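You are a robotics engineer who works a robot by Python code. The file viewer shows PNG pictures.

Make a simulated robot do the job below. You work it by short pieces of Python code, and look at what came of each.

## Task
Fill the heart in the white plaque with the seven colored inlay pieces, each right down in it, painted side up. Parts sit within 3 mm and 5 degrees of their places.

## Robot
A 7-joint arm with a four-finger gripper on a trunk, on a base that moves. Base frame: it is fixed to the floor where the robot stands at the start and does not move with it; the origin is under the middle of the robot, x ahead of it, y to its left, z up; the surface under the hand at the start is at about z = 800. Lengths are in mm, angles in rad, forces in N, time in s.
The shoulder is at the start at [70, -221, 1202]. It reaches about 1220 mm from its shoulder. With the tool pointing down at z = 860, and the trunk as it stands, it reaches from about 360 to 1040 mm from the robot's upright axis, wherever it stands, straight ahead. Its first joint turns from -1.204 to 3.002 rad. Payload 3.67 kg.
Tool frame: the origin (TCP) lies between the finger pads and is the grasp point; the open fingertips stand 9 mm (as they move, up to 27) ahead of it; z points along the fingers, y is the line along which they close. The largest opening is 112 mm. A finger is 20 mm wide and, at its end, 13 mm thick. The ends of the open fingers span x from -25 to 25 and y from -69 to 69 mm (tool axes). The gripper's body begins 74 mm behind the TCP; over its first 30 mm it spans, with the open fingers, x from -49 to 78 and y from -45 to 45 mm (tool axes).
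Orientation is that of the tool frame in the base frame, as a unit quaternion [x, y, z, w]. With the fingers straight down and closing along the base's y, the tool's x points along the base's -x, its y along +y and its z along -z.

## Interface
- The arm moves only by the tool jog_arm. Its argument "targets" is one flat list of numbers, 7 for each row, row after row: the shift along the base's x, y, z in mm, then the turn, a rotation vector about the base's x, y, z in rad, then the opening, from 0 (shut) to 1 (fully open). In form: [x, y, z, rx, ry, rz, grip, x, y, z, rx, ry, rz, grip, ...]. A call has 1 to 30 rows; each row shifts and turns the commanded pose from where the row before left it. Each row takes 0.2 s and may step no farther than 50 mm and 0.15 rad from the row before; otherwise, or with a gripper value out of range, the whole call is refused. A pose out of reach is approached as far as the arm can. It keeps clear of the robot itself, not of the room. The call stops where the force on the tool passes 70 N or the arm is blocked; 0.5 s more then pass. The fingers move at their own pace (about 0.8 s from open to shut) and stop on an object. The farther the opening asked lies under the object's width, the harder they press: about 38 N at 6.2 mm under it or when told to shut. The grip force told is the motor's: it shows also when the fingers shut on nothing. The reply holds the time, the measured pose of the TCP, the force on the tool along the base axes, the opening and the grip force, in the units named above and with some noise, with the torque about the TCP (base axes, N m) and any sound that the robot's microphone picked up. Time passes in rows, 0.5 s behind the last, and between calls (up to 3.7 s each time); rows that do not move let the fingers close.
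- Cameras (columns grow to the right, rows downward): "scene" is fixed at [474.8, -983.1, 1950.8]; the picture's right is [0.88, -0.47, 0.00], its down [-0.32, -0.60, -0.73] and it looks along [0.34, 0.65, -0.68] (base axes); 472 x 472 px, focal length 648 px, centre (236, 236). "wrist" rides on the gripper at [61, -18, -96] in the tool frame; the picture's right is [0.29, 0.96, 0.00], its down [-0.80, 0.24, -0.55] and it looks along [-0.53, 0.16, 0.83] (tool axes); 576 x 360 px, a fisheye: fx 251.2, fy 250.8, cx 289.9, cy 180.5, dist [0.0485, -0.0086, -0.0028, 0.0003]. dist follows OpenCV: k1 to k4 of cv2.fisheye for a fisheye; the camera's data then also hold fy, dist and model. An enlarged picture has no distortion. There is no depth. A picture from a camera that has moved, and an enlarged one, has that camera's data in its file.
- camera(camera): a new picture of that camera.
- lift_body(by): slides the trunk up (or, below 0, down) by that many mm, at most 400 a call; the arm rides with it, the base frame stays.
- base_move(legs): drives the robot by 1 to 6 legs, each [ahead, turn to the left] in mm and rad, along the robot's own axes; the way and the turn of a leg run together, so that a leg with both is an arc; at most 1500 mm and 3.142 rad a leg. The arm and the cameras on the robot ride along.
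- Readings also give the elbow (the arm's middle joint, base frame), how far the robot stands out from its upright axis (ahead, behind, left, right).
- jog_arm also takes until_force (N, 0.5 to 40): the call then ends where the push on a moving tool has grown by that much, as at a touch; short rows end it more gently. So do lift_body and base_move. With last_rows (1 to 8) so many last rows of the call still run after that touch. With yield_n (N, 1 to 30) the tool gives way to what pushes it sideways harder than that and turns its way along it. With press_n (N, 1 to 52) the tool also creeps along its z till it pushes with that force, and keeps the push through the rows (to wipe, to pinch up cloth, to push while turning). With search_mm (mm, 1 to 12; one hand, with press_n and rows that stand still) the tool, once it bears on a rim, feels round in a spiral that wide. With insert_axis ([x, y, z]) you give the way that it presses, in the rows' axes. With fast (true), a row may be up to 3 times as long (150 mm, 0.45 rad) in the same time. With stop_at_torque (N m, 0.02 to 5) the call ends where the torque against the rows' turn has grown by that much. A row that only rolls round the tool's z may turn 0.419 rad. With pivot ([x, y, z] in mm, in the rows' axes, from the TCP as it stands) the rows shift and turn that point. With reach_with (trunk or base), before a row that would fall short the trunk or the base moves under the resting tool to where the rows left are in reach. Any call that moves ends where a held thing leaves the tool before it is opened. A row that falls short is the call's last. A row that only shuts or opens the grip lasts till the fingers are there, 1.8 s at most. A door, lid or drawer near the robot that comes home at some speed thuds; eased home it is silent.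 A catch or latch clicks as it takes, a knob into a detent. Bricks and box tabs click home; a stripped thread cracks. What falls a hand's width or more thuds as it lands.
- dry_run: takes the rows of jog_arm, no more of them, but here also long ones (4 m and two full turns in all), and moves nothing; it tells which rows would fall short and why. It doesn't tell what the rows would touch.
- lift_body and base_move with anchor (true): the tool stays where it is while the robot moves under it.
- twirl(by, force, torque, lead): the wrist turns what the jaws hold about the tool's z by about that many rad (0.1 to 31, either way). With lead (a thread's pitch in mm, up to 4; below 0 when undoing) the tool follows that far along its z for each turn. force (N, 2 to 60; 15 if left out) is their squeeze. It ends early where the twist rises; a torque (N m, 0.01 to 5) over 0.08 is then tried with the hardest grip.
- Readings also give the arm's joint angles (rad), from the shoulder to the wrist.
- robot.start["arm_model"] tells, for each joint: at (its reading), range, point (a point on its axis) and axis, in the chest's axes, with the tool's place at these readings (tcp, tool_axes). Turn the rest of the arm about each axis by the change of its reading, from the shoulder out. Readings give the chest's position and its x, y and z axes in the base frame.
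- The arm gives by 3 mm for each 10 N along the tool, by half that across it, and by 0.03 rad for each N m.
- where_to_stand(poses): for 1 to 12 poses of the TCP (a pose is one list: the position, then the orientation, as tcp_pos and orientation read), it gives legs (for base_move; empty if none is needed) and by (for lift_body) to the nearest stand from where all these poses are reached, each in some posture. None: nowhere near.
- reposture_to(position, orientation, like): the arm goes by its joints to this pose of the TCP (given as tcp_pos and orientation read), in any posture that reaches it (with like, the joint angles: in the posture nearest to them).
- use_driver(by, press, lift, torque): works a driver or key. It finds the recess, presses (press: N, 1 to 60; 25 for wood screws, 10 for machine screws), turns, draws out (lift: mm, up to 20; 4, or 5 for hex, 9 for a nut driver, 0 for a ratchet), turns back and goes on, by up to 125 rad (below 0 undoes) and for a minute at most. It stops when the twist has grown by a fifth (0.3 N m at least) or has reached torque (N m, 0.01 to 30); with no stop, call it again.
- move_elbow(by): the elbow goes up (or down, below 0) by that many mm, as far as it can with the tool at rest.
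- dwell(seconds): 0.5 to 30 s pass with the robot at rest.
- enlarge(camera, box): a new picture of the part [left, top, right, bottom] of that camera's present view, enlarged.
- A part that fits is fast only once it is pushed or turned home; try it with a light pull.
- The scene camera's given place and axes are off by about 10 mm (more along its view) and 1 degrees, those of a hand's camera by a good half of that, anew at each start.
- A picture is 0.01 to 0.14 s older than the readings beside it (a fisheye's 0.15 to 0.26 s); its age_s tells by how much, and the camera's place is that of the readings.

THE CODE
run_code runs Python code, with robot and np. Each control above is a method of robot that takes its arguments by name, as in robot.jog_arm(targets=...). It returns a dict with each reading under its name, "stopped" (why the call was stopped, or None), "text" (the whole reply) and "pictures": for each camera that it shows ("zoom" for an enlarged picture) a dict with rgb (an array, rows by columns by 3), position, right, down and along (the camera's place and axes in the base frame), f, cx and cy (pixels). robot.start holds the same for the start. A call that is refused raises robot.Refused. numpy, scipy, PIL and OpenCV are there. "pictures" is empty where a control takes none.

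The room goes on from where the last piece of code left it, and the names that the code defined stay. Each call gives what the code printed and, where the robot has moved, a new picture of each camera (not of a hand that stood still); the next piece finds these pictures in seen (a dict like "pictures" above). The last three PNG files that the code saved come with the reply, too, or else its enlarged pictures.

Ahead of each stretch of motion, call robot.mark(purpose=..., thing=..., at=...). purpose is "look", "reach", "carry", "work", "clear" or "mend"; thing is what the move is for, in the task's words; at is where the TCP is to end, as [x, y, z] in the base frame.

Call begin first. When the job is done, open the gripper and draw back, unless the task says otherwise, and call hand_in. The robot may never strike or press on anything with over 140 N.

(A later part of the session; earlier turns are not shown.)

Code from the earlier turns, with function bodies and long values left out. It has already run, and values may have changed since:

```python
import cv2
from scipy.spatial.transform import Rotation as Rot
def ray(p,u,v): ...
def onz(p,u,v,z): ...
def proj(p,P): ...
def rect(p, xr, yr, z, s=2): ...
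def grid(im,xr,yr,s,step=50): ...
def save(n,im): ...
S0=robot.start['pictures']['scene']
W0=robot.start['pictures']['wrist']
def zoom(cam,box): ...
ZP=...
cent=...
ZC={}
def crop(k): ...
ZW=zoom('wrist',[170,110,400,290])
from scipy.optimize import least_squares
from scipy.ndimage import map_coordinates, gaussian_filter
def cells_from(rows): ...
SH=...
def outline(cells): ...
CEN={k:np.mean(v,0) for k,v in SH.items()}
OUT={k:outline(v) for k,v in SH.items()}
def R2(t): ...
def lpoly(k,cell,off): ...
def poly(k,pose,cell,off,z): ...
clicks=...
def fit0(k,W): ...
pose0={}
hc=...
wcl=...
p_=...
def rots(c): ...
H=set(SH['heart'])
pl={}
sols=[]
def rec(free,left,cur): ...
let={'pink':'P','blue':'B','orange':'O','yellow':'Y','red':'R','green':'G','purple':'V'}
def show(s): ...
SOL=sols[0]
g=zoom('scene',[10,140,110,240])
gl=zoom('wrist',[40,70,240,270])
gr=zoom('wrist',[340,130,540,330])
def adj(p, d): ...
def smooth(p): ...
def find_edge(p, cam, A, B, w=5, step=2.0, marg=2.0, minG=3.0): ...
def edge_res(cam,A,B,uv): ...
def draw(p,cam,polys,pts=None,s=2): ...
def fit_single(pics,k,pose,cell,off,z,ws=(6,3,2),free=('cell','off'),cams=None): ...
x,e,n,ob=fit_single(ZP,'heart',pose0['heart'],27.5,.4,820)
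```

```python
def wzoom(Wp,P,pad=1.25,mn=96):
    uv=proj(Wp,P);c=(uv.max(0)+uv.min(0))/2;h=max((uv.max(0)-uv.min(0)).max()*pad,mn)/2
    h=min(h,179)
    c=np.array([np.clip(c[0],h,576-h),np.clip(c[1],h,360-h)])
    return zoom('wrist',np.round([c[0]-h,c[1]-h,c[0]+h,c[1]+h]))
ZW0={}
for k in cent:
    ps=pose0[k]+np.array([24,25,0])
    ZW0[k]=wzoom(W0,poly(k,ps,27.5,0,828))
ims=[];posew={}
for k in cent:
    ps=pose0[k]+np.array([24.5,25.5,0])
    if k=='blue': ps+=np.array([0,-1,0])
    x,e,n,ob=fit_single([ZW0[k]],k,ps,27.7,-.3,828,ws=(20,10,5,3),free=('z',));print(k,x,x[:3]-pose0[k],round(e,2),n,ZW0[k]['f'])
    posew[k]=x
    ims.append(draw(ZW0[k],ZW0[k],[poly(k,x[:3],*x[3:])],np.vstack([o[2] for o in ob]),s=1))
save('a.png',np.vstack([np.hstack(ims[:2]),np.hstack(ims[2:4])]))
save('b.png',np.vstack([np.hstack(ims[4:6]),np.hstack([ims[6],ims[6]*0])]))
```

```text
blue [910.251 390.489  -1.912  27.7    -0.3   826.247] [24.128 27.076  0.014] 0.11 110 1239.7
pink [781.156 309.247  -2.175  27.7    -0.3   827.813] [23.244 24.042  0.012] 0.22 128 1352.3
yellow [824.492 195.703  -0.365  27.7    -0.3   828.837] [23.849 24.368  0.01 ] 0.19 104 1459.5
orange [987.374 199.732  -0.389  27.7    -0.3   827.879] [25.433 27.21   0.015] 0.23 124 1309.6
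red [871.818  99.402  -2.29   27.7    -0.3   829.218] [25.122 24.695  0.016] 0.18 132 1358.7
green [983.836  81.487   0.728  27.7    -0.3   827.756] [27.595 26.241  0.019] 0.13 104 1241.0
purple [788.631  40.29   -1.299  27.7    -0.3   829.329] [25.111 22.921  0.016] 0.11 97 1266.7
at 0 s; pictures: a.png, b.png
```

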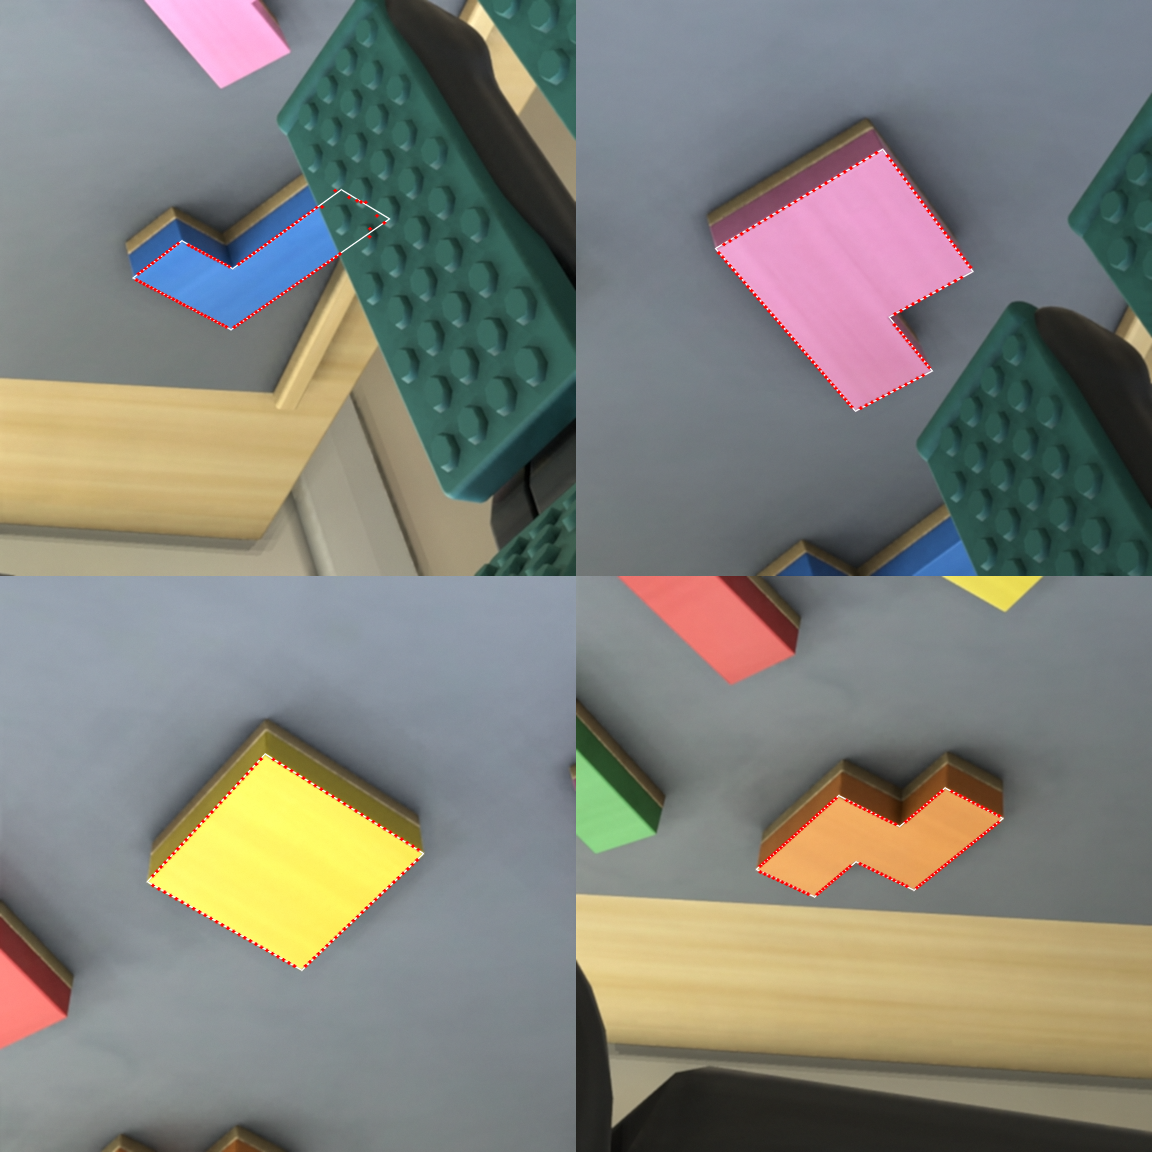

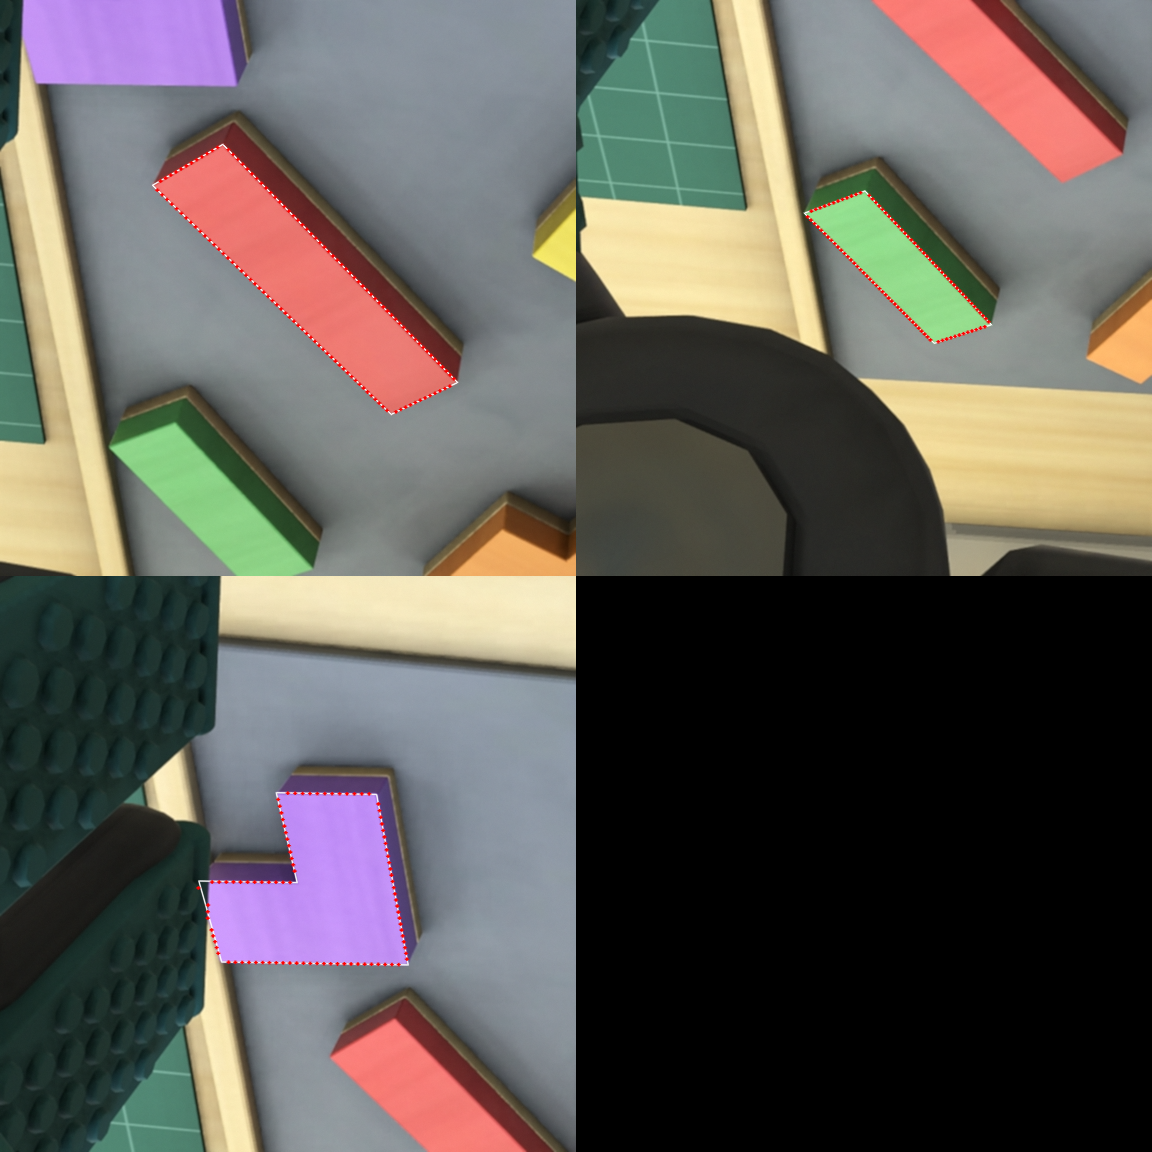

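```python
PAR={};PRI={}
def addp(n,v,sig=None,mean=None):
    PAR[n]=np.atleast_1d(np.array(v,float)).copy()
    if sig is not None: PRI[n]=(np.atleast_1d(np.array(v if mean is None else mean,float)).copy(),np.atleast_1d(np.array(sig,float)))
addp('scene',np.zeros(6),[8,8,15,.015,.015,.015]);addp('wrist',np.zeros(6),[5,5,5,.009,.009,.009])
addp('cell',27.7,2);addp('offp',-.3,1);addp('offh',.3,1);addp('ztop',828,15);addp('zh',820,15);addp('tilt',[0,0],[.01,.01])
for k in cent: addp('p_'+k,posew[k][:3])
addp('p_heart',pose0['heart']+np.array([27,22,.015]))
def camof(p,P=None):
    P=P or PAR
    if p['cam']=='scene': return adj(p,P['scene'])
    return adj(p,P['wrist']+(P[p['view']] if p.get('view') in P else 0))
def objpoly(o,P=None):
    P=P or PAR
    if o=='heart':
        Q=poly('heart',P['p_heart'],P['cell'][0],P['offh'][0],P['zh'][0])
        Q[:,2]+=(Q[:,:2]-P['p_heart'][:2])@P['tilt'];return Q
    return poly(o,P['p_'+o],P['cell'][0],P['offp'][0],P['ztop'][0])
def summarize(uv,minn=5,tol=.6):
    if len(uv)<minn: return None
    best=None;n=len(uv)
    for i in range(0,n,max(1,n//8)):
        for j in range(i+max(2,n//4),n,max(1,n//8)):
            t=uv[j]-uv[i];t/=np.linalg.norm(t);m=np.abs((uv-uv[i])@np.array([-t[1],t[0]]))<tol
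            if best is None or m.sum()>best.sum(): best=m
    if best is None or best.sum()<max(minn,.5*n): return None
    q=uv[best];c=q.mean(0);u,s,vt=np.linalg.svd(q-c,full_matrices=False);sd=s[0]/np.sqrt(len(q))
    return np.array([c-vt[0]*sd,c+vt[0]*sd]),len(q)
OBS=[]
def observe(p,o,w=3,cam=None,Q=None,edges=None):
    cam=cam or camof(p);Q=objpoly(o) if Q is None else Q;out=[]
    for e in (range(len(Q)) if edges is None else edges):
        s=summarize(find_edge(p,cam,Q[e],Q[(e+1)%len(Q)],w))
        if s is not None: out.append((p,o,e,s[0],min(1,np.sqrt(s[1]/12))))
    return out
def solve(obs,free,sig=.3,verbose=True):
    free=[f for f in free if f in PAR];sz=[len(PAR[f]) for f in free];x0=np.concatenate([PAR[f] for f in free])
    def unpack(x):
        P=dict(PAR);i=0
        for f,s in zip(free,sz): P[f]=x[i:i+s];i+=s
        return P
    grp={}
    for p,o,e,uv,w in obs: grp.setdefault((id(p),o),[p,o,[],[],[]]);g=grp[(id(p),o)];g[2].append(e);g[3].append(uv);g[4].append(w)
    grp=[(p,o,np.array(e),np.array(uv),np.array(w)) for p,o,e,uv,w in grp.values()]
    def f(x):
        P=unpack(x);R=[];cs={};os_={}
        for p,o,e,uv,w in grp:
            if id(p) not in cs: cs[id(p)]=camof(p,P)
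            if o not in os_: os_[o]=objpoly(o,P)
            U=proj(cs[id(p)],os_[o]);a=U[e];b=U[(e+1)%len(U)];t=b-a;t/=np.linalg.norm(t,axis=1,keepdims=True)
            d=uv-a[:,None];r=(-d[...,0]*t[:,None,1]+d[...,1]*t[:,None,0])*w[:,None]/(sig*p.get('sg',1))
            r=r.ravel();R.append(np.sign(r)*np.sqrt(2*(np.sqrt(1+r*r)-1)+1e-18))
        for n in free:
            if n in PRI: R.append((P[n]-PRI[n][0])/PRI[n][1])
        return np.concatenate(R)
    r=least_squares(f,x0,x_scale='jac',method='lm' if len(f(x0))>len(x0) else 'trf',max_nfev=60*len(x0))
    P=unpack(r.x)
    for n in free: PAR[n]=P[n].copy()
    C=np.linalg.pinv(r.jac.T@r.jac);sd=np.sqrt(np.diag(C));i=0
    if verbose:
        print('rms',np.sqrt(np.mean(r.fun**2)).round(2),len(r.fun))
        for n,s in zip(free,sz):
            if verbose is True or n in verbose: print(n,np.round(PAR[n],4),'+-',np.round(sd[i:i+s],4))
            i+=s
    return r
np.set_printoptions(suppress=True,precision=4,linewidth=170)
for p in list(ZC.values())+ZP: p['cam']='scene'
for p in ZW0.values(): p['cam']='wrist';p['view']='v0'
addp('v0',np.zeros(6),[.3,.3,.3,.001,.001,.001])
for k in cent:
    OBS+=observe(ZC[k],k,3,cam=ZC[k],Q=poly(k,pose0[k],27.6,-.3,828))
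    OBS+=observe(ZW0[k],k,3,cam=ZW0[k],Q=poly(k,posew[k][:3],*posew[k][3:]))
for p in ZP: OBS+=observe(p,'heart',5,cam=p,Q=poly('heart',pose0['heart'],27.8,0,820))
r=solve(OBS,list(PAR))
```

```text
rms 0.46 337
scene [  2.495  -11.7679   1.0086   0.006    0.0081  -0.006 ] +- [ 6.4571  4.4249 13.3842  0.0008  0.0044  0.0041]
wrist [-1.6238 -3.9969  0.8415 -0.0068  0.0016  0.0099] +- [4.6978 4.3839 4.4191 0.0013 0.0035 0.005 ]
cell [28.1866] +- [0.2836]
offp [-0.4009] +- [0.0247]
offh [0.4096] +- [0.0209]
ztop [824.0403] +- [5.2725]
zh [821.3991] +- [5.4183]
tilt [-0.0138 -0.0035] +- [0.0008 0.001 ]
p_blue [914.5096 390.9572  -1.9202] +- [6.3909 6.3429 0.0063]
p_pink [783.9514 310.0867  -2.1835] +- [5.5142 5.6978 0.0061]
p_yellow [827.0817 195.004   -0.375 ] +- [5.339  5.2114 0.0063]
p_orange [991.6473 197.8016  -0.3983] +- [6.2508 5.5767 0.0061]
p_red [873.9713  97.3153  -2.3045] +- [5.32   5.0294 0.0061]
p_green [985.6337  78.4952   0.7118] +- [5.9308 5.2932 0.0063]
p_purple [789.0083  38.2837  -1.3103] +- [4.8224 4.7718 0.0062]
p_heart [1088.031  -231.4365   -1.4125] +- [6.2753 6.2619 0.0059]
v0 [-0.0059 -0.0144  0.003  -0.0001  0.      0.0001] +- [0.2999 0.2999 0.2999 0.001  0.001  0.001 ]
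at 0 s; pictures: none, as the robot has not moved
```

```python
def zprofile(p,A,B,dz):
    cam=camof(p);ts=np.linspace(.25,.75,15);P=A+ts[:,None]*(B-A);im=p['rgb'].astype(float)
    out=[]
    for d in dz:
        uv=proj(cam,P+[0,0,d]);out.append([map_coordinates(im[...,c],[uv[:,1]-.5,uv[:,0]-.5],order=1).mean() for c in range(3)])
    return np.array(out)
from scipy.signal import find_peaks
dz=np.arange(3,-30,-.1)
def zedges(p,Q,e):
    pr=zprofile(p,Q[e],Q[(e+1)%len(Q)],dz);g=np.linalg.norm(pr[6:]-pr[:-6],axis=1);pk,_=find_peaks(g,prominence=6)
    return [(round(dz[i+3],1),int(g[i])) for i in pk]
for k in ['yellow','orange','blue','red']:
    Q=objpoly(k)
    for e in range(len(Q)):
        t=Q[(e+1)%len(Q)]-Q[e];n=np.array([t[1],-t[0],0]);n/=np.linalg.norm(n)
        v=camof(ZC[k])['position']-Q[e];v[2]=0
        if n@v/np.linalg.norm(v)>.8: print(k,e,zedges(ZC[k],Q,e))
Q=objpoly('heart')
for e in range(len(Q)):
    t=Q[(e+1)%len(Q)]-Q[e];n=-np.array([t[1],-t[0],0]);n/=np.linalg.norm(n)
    v=camof(ZP[0])['position']-Q[e];v[2]=0
    if n@v/np.linalg.norm(v)>.5: print('heart',e,zedges(ZP[0],Q,e))
def qdown(psi):
    # tool pointing down; psi = turn about base z from the start orientation
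    return (Rot.from_rotvec([0,0,psi])*Rot.from_quat([0,1,0,0])).as_quat()
poses=[[1140,-170,850,*qdown(0)],[1140,-300,850,*qdown(0)],[915,391,840,*qdown(0)],[992,198,840,*qdown(0)],[789,38,840,*qdown(0)],[1140,-300,980,*qdown(0)]]
print(robot.where_to_stand(poses=poses)['text'])
xr=(550,1300);yr=(-600,520)
S0['cam']='scene'
save('a.png',grid(rect(camof(S0),xr,yr,800,1),xr,yr,1,100))
```

```text
yellow 0 [(np.float64(-0.1), 73), (np.float64(-11.6), 35), (np.float64(-12.7), 32), (np.float64(-17.2), 24)]
orange 0 [(np.float64(1.0), 16), (np.float64(-0.0), 57), (np.float64(-11.5), 37), (np.float64(-12.3), 26), (np.float64(-17.2), 30)]
orange 2 [(np.float64(1.0), 15), (np.float64(-0.1), 52), (np.float64(-11.5), 43), (np.float64(-12.6), 23), (np.float64(-17.2), 32)]
blue 1 [(np.float64(1.0), 20), (np.float64(0.1), 46), (np.float64(-11.5), 79), (np.float64(-12.3), 40), (np.float64(-17.1), 42)]
blue 3 [(np.float64(1.0), 12), (np.float64(-0.0), 38), (np.float64(-11.5), 59), (np.float64(-12.6), 21), (np.float64(-17.1), 31)]
red 1 [(np.float64(-0.1), 64), (np.float64(-11.6), 69), (np.float64(-12.6), 52), (np.float64(-17.3), 16), (np.float64(-18.1), 16), (np.float64(-20.7), 11)]
heart 1 [(np.float64(1.2), 20), (np.float64(-0.2), 118), (np.float64(-7.6), 11), (np.float64(-11.5), 16), (np.float64(-16.9), 8), (np.float64(-18.3), 8), (np.float64(-21.8), 9)]
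heart 3 [(np.float64(1.2), 14), (np.float64(-0.0), 120), (np.float64(-7.6), 18), (np.float64(-12.0), 14), (np.float64(-17.5), 7)]
heart 5 [(np.float64(0.1), 118), (np.float64(-3.6), 9), (np.float64(-7.5), 20), (np.float64(-13.0), 12), (np.float64(-14.6), 15), (np.float64(-16.7), 12), (np.float64(-18.2), 6), (np.float64(-20.2), 9), (np.float64(-23.8), 9)]
heart 14 [(np.float64(1.2), 16), (np.float64(-0.0), 143), (np.float64(-1.1), 10), (np.float64(-2.6), 8), (np.float64(-7.8), 54), (np.float64(-9.6), 9), (np.float64(-14.6), 11), (np.float64(-17.0), 9), (np.float64(-18.7), 11), (np.float64(-22.9), 8)]
heart 16 [(np.float64(1.1), 16), (np.float64(-0.0), 130), (np.float64(-6.7), 9), (np.float64(-7.7), 61), (np.float64(-28.3), 8)]
heart 17 [(np.float64(1.3), 20), (np.float64(-0.1), 99), (np.float64(-3.5), 7)]
heart 18 [(np.float64(1.2), 13), (np.float64(-0.0), 126), (np.float64(-6.7), 8), (np.float64(-7.8), 49)]
heart 20 [(np.float64(1.2), 15), (np.float64(-0.0), 133), (np.float64(-1.2), 15), (np.float64(-6.6), 10), (np.float64(-7.8), 55), (np.float64(-28.3), 6)]
heart 21 [(np.float64(1.0), 21), (np.float64(0.2), 97), (np.float64(-7.8), 12)]
heart 22 [(np.float64(1.1), 15), (np.float64(-0.0), 139), (np.float64(-1.3), 10), (np.float64(-6.7), 8), (np.float64(-7.8), 43)]
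heart 23 [(np.float64(0.1), 114), (np.float64(-1.2), 21), (np.float64(-1.9), 13), (np.float64(-2.5), 10), (np.float64(-3.2), 16), (np.float64(-5.1), 10), (np.float64(-5.9), 10), (np.float64(-6.6), 14), (np.float64(-7.8), 18), (np.float64(-8.5), 13), (np.float64(-9.2), 19), (np.float64(-9.9), 9), (np.float64(-10.6), 13), (np.float64(-23.3), 7), (np.float64(-26.2), 7)]
legs: [[0.0, 0.244], [309.2, 0.0], [0.0, -0.244]]
by: 0.0
at 0 s; pictures: scene, wrist, a.png
```

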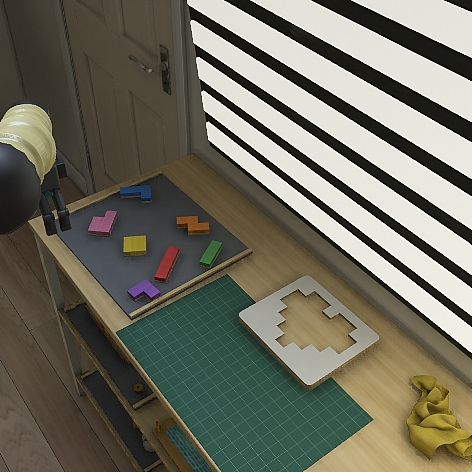

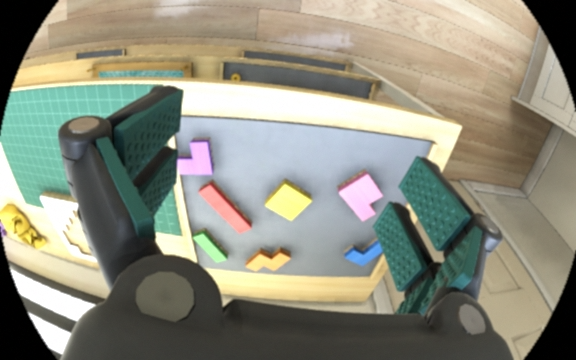

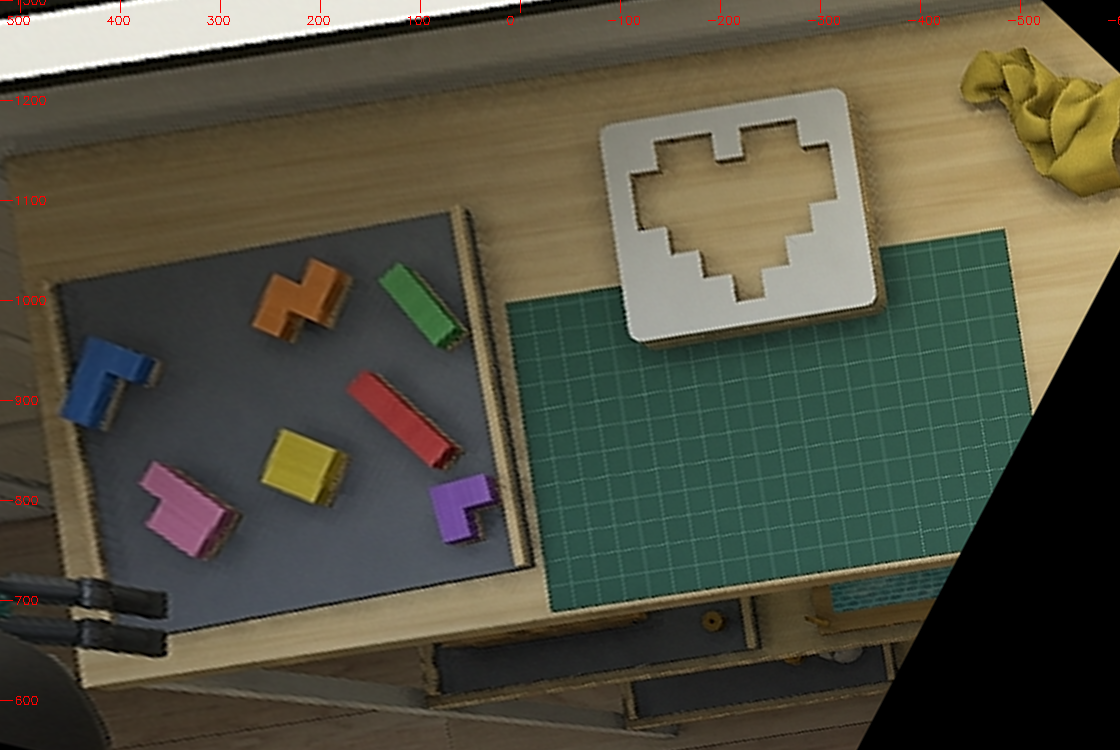

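```python
ZR1=zoom('scene',[112,280,172,340]);ZR1['cam']='scene'
ZR2=zoom('scene',[205,225,265,285]);ZR2['cam']='scene'
save('a.png',cv2.resize(ZR1['rgb'],None,fx=2,fy=2,interpolation=cv2.INTER_CUBIC))
save('b.png',cv2.resize(ZR2['rgb'],None,fx=2,fy=2,interpolation=cv2.INTER_CUBIC))
AM=robot.start['arm_model']
def fk(q):
    T=np.eye(4);pts=[]
    for i in range(7):
        a=np.array(AM['axis'][i]);a=a/np.linalg.norm(a);p=np.array(AM['point'][i]);R=Rot.from_rotvec(a*(q[i]-AM['at'][i])).as_matrix()
        pts.append(T[:3,:3]@p+T[:3,3])
        M=np.eye(4);M[:3,:3]=R;M[:3,3]=p-R@p;T=T@M
    return T[:3,:3]@np.array(AM['tcp'])+T[:3,3],T[:3,:3]@np.array(AM['tool_axes']).T,np.array(pts)
def ik(pos,psi,q0,base=(0,0,0),cz=1202.4):
    Rb=Rot.from_rotvec([0,0,base[2]]).as_matrix()
    pt=Rb.T@(np.array(pos)-[base[0],base[1],cz]);Rt=Rb.T@Rot.from_quat(qdown(psi)).as_matrix()
    def f(q):
        p,R,_=fk(q);return np.r_[(p-pt),300*Rot.from_matrix(R@Rt.T).as_rotvec(),2*(q-q0)[:6]]
    rg=np.array(AM['range']);rg[6]=[-9,9]
    r=least_squares(f,np.clip(q0,rg[:,0]+1e-3,rg[:,1]-1e-3),bounds=(rg[:,0],rg[:,1]))
    p,R,pts=fk(r.x)
    return r.x,np.linalg.norm(p-pt),Rb@pts[3]+[base[0],base[1],cz]
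q0=np.array(AM['at'])
for base in [(259,19,.15),(250,0,0)]:
  print(base)
  for nm,pos,psi in [('O pick',(992,198,840),-.398),('O put',(1100,-300,850),.158),('R pick',(874,97,840),.837),('R put',(1046,-238,850),.158),('V pick',(789,38,840),.26),('P pick',(784,310,840),.957),('B pick',(950,380,840),-3.49),('Y put',(1165,-262,850),.158),('Y put hi',(1165,-262,920),.158)]:
    q,e,el=ik(pos,psi,q0,base);print(nm,q.round(2),round(e,1),el.round())
```

```text
(259, 19, 0.15)
O pick [ 1.85  0.2   0.89  1.59  1.89  0.97 -1.4 ] 0.0 [ 868. -186. 1323.]
O put [ 1.98  0.87  0.67  1.57  1.87  1.01 -2.66] 0.0 [ 748. -520. 1316.]
R pick [ 1.94  0.37  0.83  2.    1.68  0.89 -2.38] 0.0 [ 850. -281. 1359.]
R put [ 2.02  0.86  0.65  1.75  1.8   0.98 -2.47] 0.0 [ 749. -513. 1332.]
V pick [ 1.96  0.48  0.8   2.24  1.5   0.9  -1.61] 0.0 [ 836. -336. 1361.]
P pick [ 1.89 -0.02  0.97  1.83  1.78  0.92 -2.27] 0.0 [ 849.  -73. 1345.]
B pick [ 1.78 -0.1   0.97  1.33  1.97  1.04 -4.52] 0.0 [ 850.  -31. 1291.]
Y put [ 1.89  0.75  0.74  1.38  1.96  1.04 -2.72] 0.0 [ 793. -464. 1301.]
Y put hi [ 1.98  0.77  0.75  1.41  1.98  1.13 -2.72] 0.0 [ 778. -474. 1334.]
(250, 0, 0)
O pick [ 1.81 -0.01  0.95  1.43  1.95  1.02 -1.49] 0.0 [ 830. -186. 1303.]
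O put [ 1.89  0.64  0.77  1.46  1.94  1.02 -2.69] 0.0 [ 740. -510. 1312.]
R pick [ 1.9   0.18  0.9   1.87  1.76  0.91 -2.47] 0.0 [ 816. -284. 1350.]
R put [ 1.93  0.62  0.75  1.63  1.88  0.97 -2.5 ] 0.0 [ 739. -502. 1332.]
V pick [ 1.94  0.28  0.87  2.12  1.6   0.89 -1.7 ] 0.0 [ 802. -338. 1362.]
P pick [ 1.87 -0.2   1.02  1.69  1.84  0.95 -2.38] 0.0 [ 807.  -88. 1331.]
B pick [ 1.74 -0.31  1.01  1.14  2.01  1.1  -4.64] 0.0 [ 801.  -31. 1264.]
Y put [ 1.8   0.51  0.83  1.24  2.01  1.07 -2.76] 0.0 [ 779. -453. 1287.]
Y put hi [ 1.89  0.53  0.84  1.27  2.04  1.15 -2.76] 0.0 [ 766. -461. 1324.]
at 0 s; pictures: a.png, b.png
```

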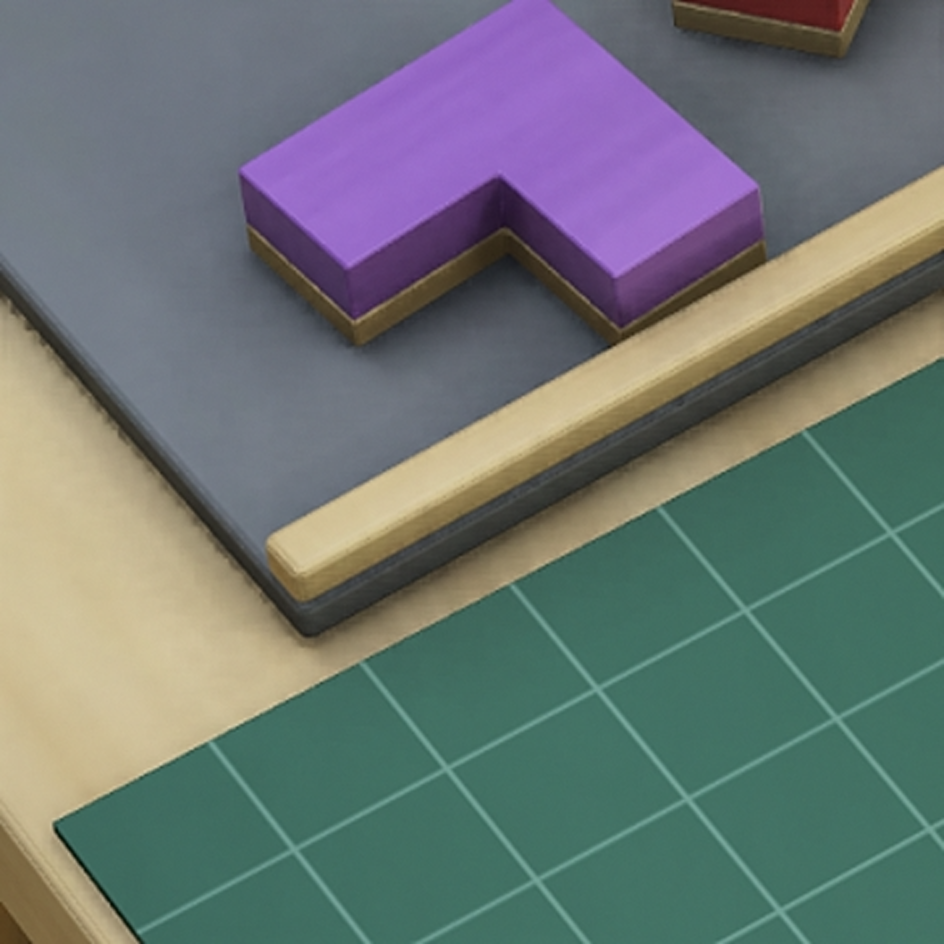

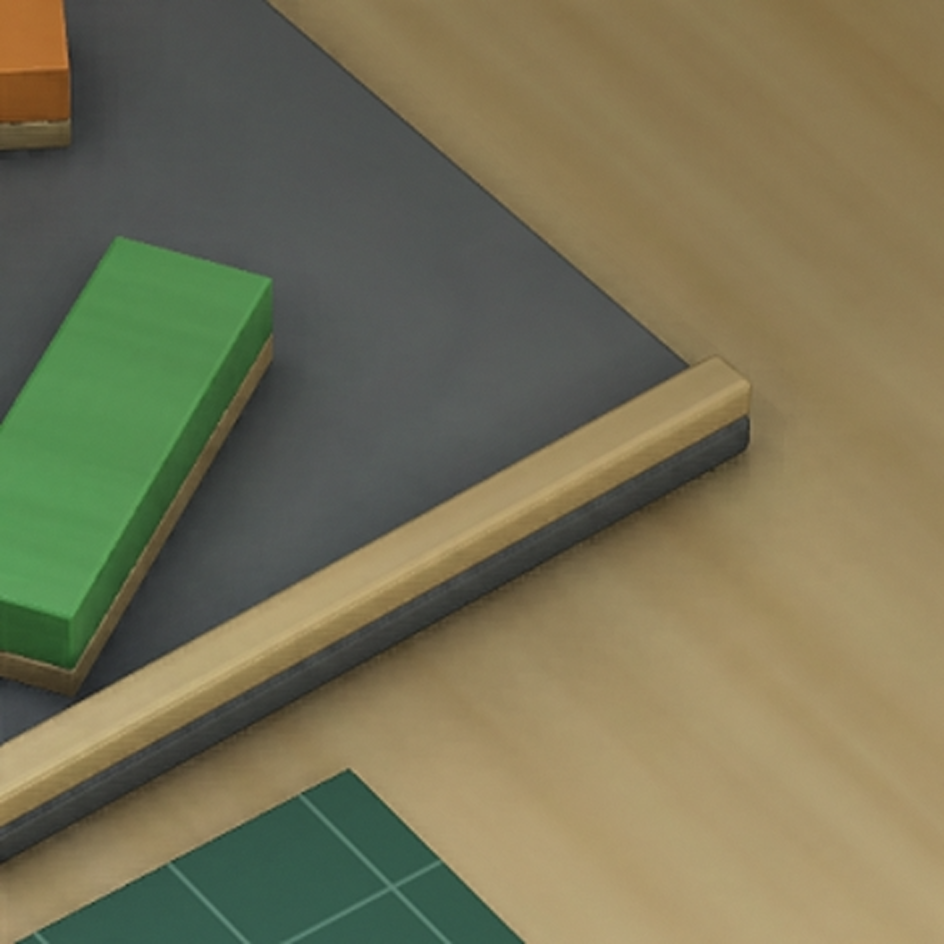

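```python
robot.mark(purpose='reach',thing='orange inlay piece',at=[872,256,1050])
r=robot.base_move(legs=[[260,0.15]])
print(r['text']);LAST=r
```

```text
clock: 2.2
tcp_pos: [869.5, 256.4, 1049.3]
orientation: [-0.075, 0.997, 0.0, 0.0]
contact_force: [0.4, 0.4, -0.6]
torque: [-0.01, 0.0, -0.01]
finger_gap: 111.9
grip_force: 0.1
joint angles: [2.115, 0.187, 1.091, 1.803, 2.056, 1.138, -1.765]
elbow: [813.7, -183.9, 1456.4]
trunk travel left (down, up): [-650.0, 190.0]
robot x, y, heading: [255.9, 21.8, 0.149]
stands out: [692.0, 280.0, 300.0, 365.0]
chest position: [259.7, 18.1, 1201.0]
chest axes: [[0.9888, 0.1493, -0.0008], [-0.1493, 0.9888, 0.0002], [0.0008, -0.0001, 1.0]]
at 2 s; pictures: scene, wrist
```

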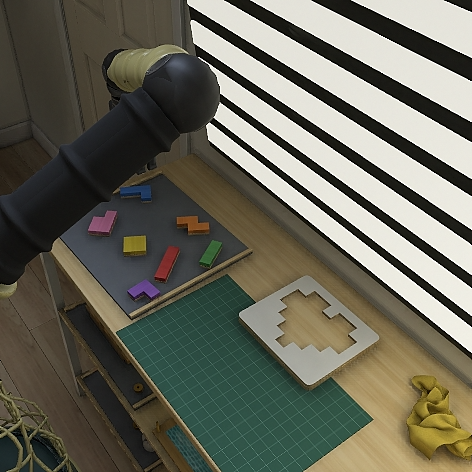

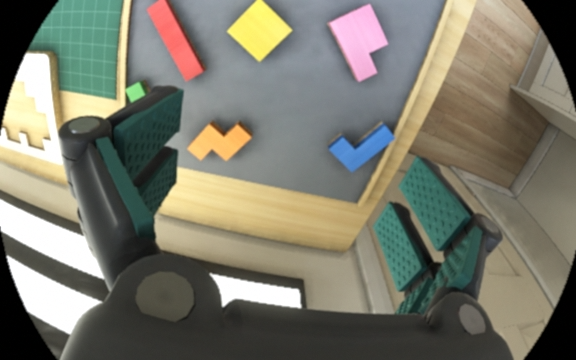

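```python
VIEWS={};LOG=[]
def newview(r,sig=(.3,.001)):
    n='v%d'%(len(VIEWS)+1);W=robot.camera(camera='wrist')['pictures']['wrist'];W['cam']='wrist';W['view']=n
    VIEWS[n]=(r,W);addp(n,np.zeros(6),[sig[0]]*3+[sig[1]]*3);return n,W
def wz(W,Q,pad=1.25,mn=96):
    z=wzoom(camof(W),Q,pad,mn);z['cam']='wrist';z['view']=W['view'];return z
def sz_(Q,pad=1.2,mn=78):
    uv=proj(camof(S0),Q);c=(uv.max(0)+uv.min(0))/2;h=max((uv.max(0)-uv.min(0)).max()*pad,mn)/2
    z=zoom('scene',np.round([c[0]-h,c[1]-h,c[0]+h,c[1]+h]));z['cam']='scene';return z
def tile(ims,n=2):
    ims=[cv2.resize(i,(576,576)) if i.shape[0]!=576 else i for i in ims]
    while len(ims)%n: ims.append(ims[0]*0)
    return np.vstack([np.hstack(ims[i:i+n]) for i in range(0,len(ims),n)])
n,W=newview(r);Z1={};ims=[]
for k in ['orange','blue','pink','yellow','red']:
    z=wz(W,objpoly(k));Z1[k]=z
    x,e,m,ob=fit_single([z],k,PAR['p_'+k],PAR['cell'][0],PAR['offp'][0],PAR['ztop'][0],ws=(30,15,6,3),free=('z',),cams=[camof(z)])
    print(k,x[:3]-PAR['p_'+k],x[5],e,m)
    Q=poly(k,x[:3],*x[3:]);z['Q']=Q
    ims.append(draw(z,camof(z),[Q],np.vstack([o[2] for o in ob]),s=1))
z=wz(W,objpoly('heart'));Z1['heart']=z;ims.append(draw(z,camof(z),[objpoly('heart')],s=1))
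save('a.png',tile(ims,3))
```

```text
orange [-2.5087  0.157  -0.0028] 821.4605056316176 0.17606698392603032 128
blue [-2.7346  0.158   0.0002] 822.4666821256269 0.13586817930430134 130
pink [-2.4604  0.2409 -0.0005] 821.9692285738929 0.12933292430146992 130
yellow [-2.6185  0.2661 -0.0017] 821.8904858334638 0.12577926765293088 104
red [-2.7573  0.2573 -0.0002] 822.1912634748412 0.07951707346153052 132
at 2 s; pictures: a.png
```

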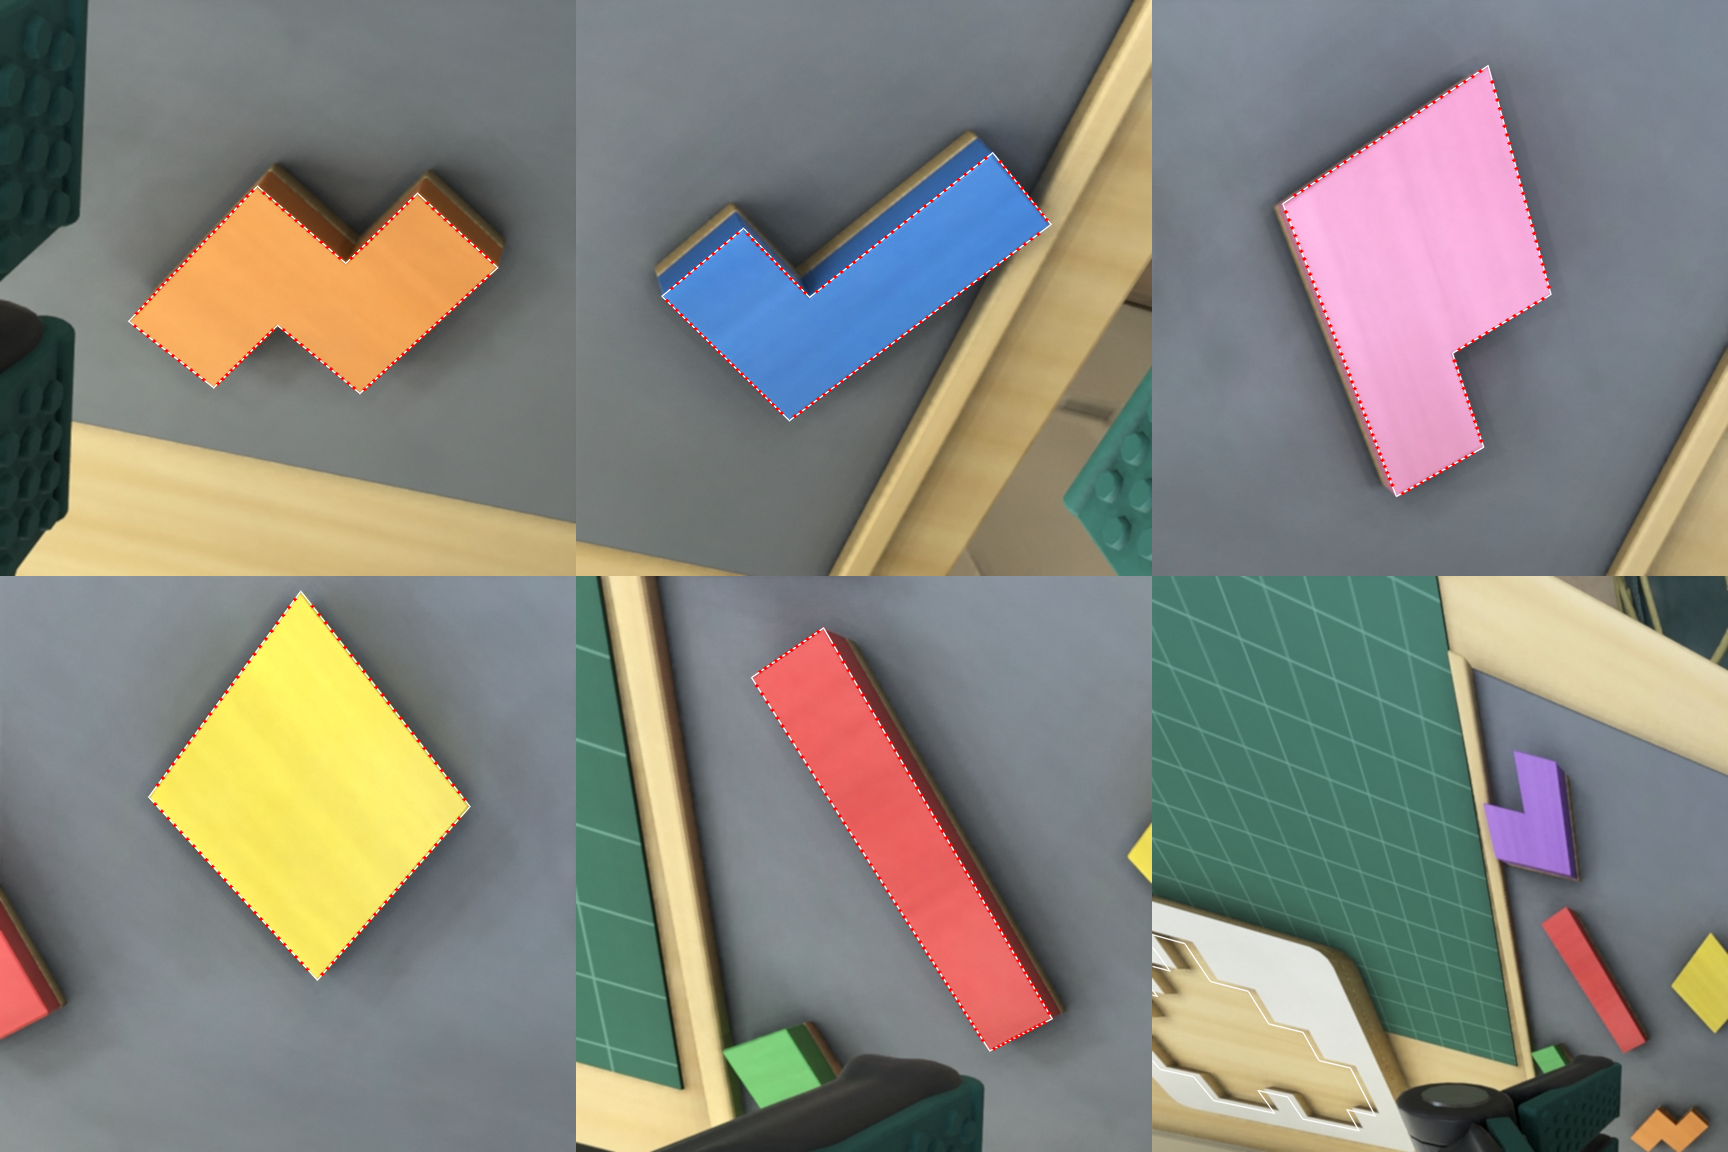

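```python
for k in ['orange','blue','pink','yellow','red']:
    OBS+=observe(Z1[k],k,3,Q=Z1[k]['Q'])
r_=solve(OBS,list(PAR))
def toolR(r): return Rot.from_quat(r['orientation']).as_matrix()
def mount(r,W):
    R=toolR(r);return R.T@(W['position']-np.array(r['tcp_pos'])),R.T@np.c_[W['right'],W['down'],W['along']]
print(mount(robot.start,W0));print(mount(*VIEWS['v1']))
PL=zoom('wrist',[90,80,220,210]);PR=zoom('wrist',[360,150,510,300])
save('a.png',cv2.resize(PL['rgb'],None,fx=2,fy=2,interpolation=cv2.INTER_CUBIC))
save('b.png',cv2.resize(PR['rgb'],None,fx=2,fy=2,interpolation=cv2.INTER_CUBIC))
```

```text
rms 0.57 399
scene [ 2.5475 -9.8605 11.3511  0.0073  0.0057 -0.0074] +- [5.5972 4.3219 7.068  0.0005 0.0019 0.0017]
wrist [-2.9105 -4.1514 -0.6852 -0.0063  0.0031  0.0078] +- [3.9762 3.6522 4.1379 0.0009 0.0016 0.0022]
cell [28.0156] +- [0.0799]
offp [-0.43] +- [0.0175]
offh [0.4071] +- [0.0204]
ztop [826.2029] +- [4.1827]
zh [820.8984] +- [4.2498]
tilt [-0.0137 -0.0022] +- [0.0007 0.0007]
p_blue [910.5392 388.695   -1.9167] +- [3.4846 3.933  0.0028]
p_pink [781.2175 307.9686  -2.1808] +- [3.4297 3.9097 0.0027]
p_yellow [824.237  193.7812  -0.3734] +- [3.62   4.1694 0.0028]
p_orange [987.4899 196.9465  -0.3974] +- [3.8077 4.3671 0.0027]
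p_red [870.9695  96.7988  -2.3016] +- [3.8038 4.4126 0.0028]
p_green [981.7829  78.428    0.7148] +- [3.956  4.585  0.0033]
p_purple [786.8292  37.9429  -1.3077] +- [3.8134 4.4358 0.003 ]
p_heart [1085.3795 -227.2527   -1.4098] +- [4.551  5.4005 0.0025]
v0 [ 0.0072 -0.4823  0.6611  0.0005  0.0004  0.0005] +- [0.2958 0.2788 0.2521 0.0008 0.0008 0.0007]
v1 [-0.0177  0.4673 -0.6636 -0.0006 -0.0004 -0.0004] +- [0.2963 0.2789 0.2521 0.0008 0.0008 0.0007]
(array([ 61.0089, -18.7   , -95.6222]), array([[ 0.2876, -0.7979, -0.5297],
       [ 0.9578,  0.2385,  0.1607],
       [-0.0019, -0.5536,  0.8328]]))
(array([ 61.5512, -19.1067, -94.6   ]), array([[ 0.2864, -0.7974, -0.5312],
       [ 0.9581,  0.238 ,  0.1594],
       [-0.0006, -0.5547,  0.8321]]))
at 2 s; pictures: a.png, b.png
```

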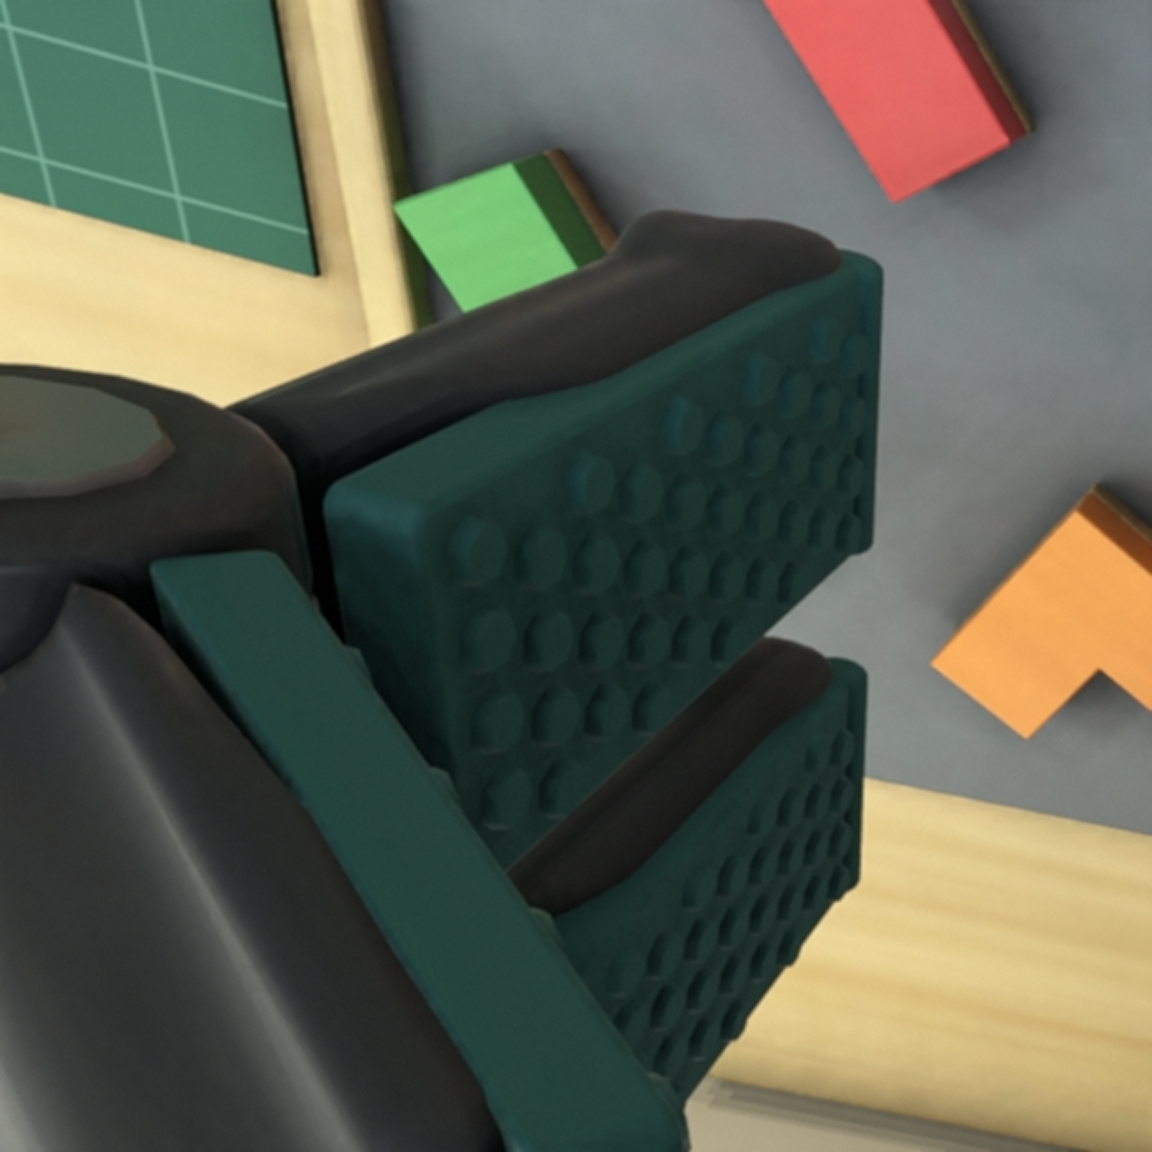

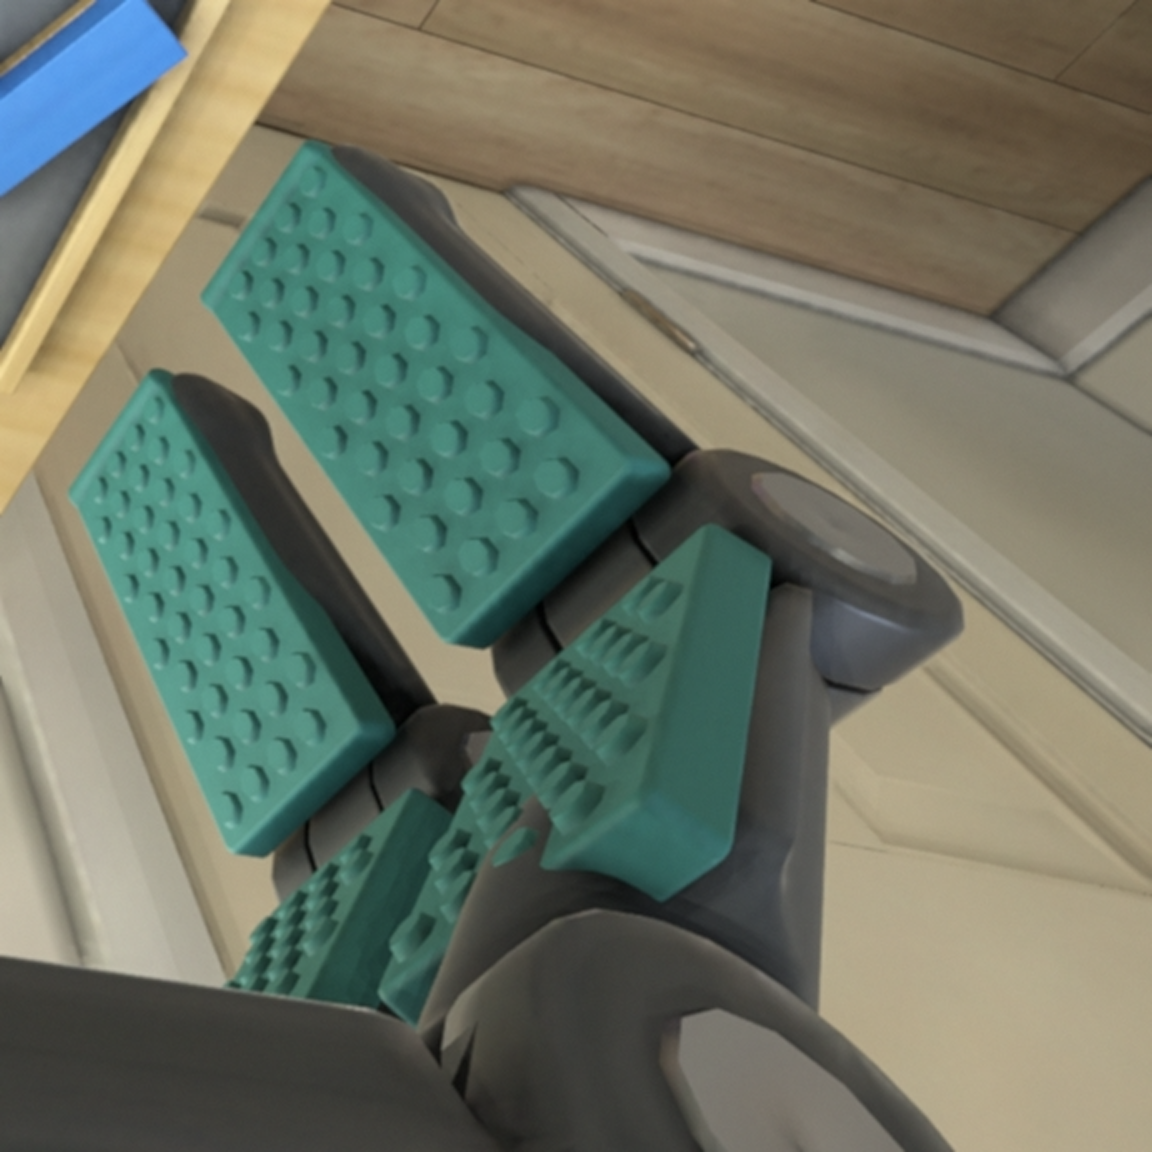

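```python
M_t=np.array([61.2,-18.6,-95.5]);M_R=mount(robot.start,W0)[1]
M_R=Rot.from_matrix([mount(robot.start,W0)[1],mount(*VIEWS['v1'])[1]]).mean().as_matrix()
def toolcam(p,d=None):
    q=dict(p);q['position']=M_t;q['right'],q['down'],q['along']=M_R.T
    return adj(q,PAR['wrist'] if d is None else d)
tl=np.array([(883,261),(873,551),(866,667),(859,886)])/2;tr=np.array([(305,142),(201,298),(153,370),(69,497)])/2
def f(x):
    d=np.r_[x[:3],PAR['wrist'][3:]];xs=np.array([15+x[3],15-x[3],-15+x[3],-15-x[3]])
    return np.r_[(proj(toolcam(PL,d),np.c_[xs,[-x[4]]*4,[8.7]*4])-tl).ravel(),(proj(toolcam(PR,d),np.c_[xs,[x[4]]*4,[8.7]*4])-tr).ravel()]
s=least_squares(f,[0,0,0,9.7,56.3]);print(s.x,s.fun.round(1),'cam in tool',M_t+M_R@s.x[:3])
print('BA',PAR['wrist'][:3])
```

```text
[-2.3166  0.1074  2.9782 10.122  56.2311] [-0.9  1.3 -0.8  0.2  0.7  1.7  0.5 -0.4  1.9 -2.5 -0.7  0.6  0.2 -1.1 -0.4 -1.5] cam in tool [ 58.8695 -20.3169 -93.0774]
BA [-2.9105 -4.1514 -0.6852]
at 2 s; pictures: none, as the robot has not moved
```

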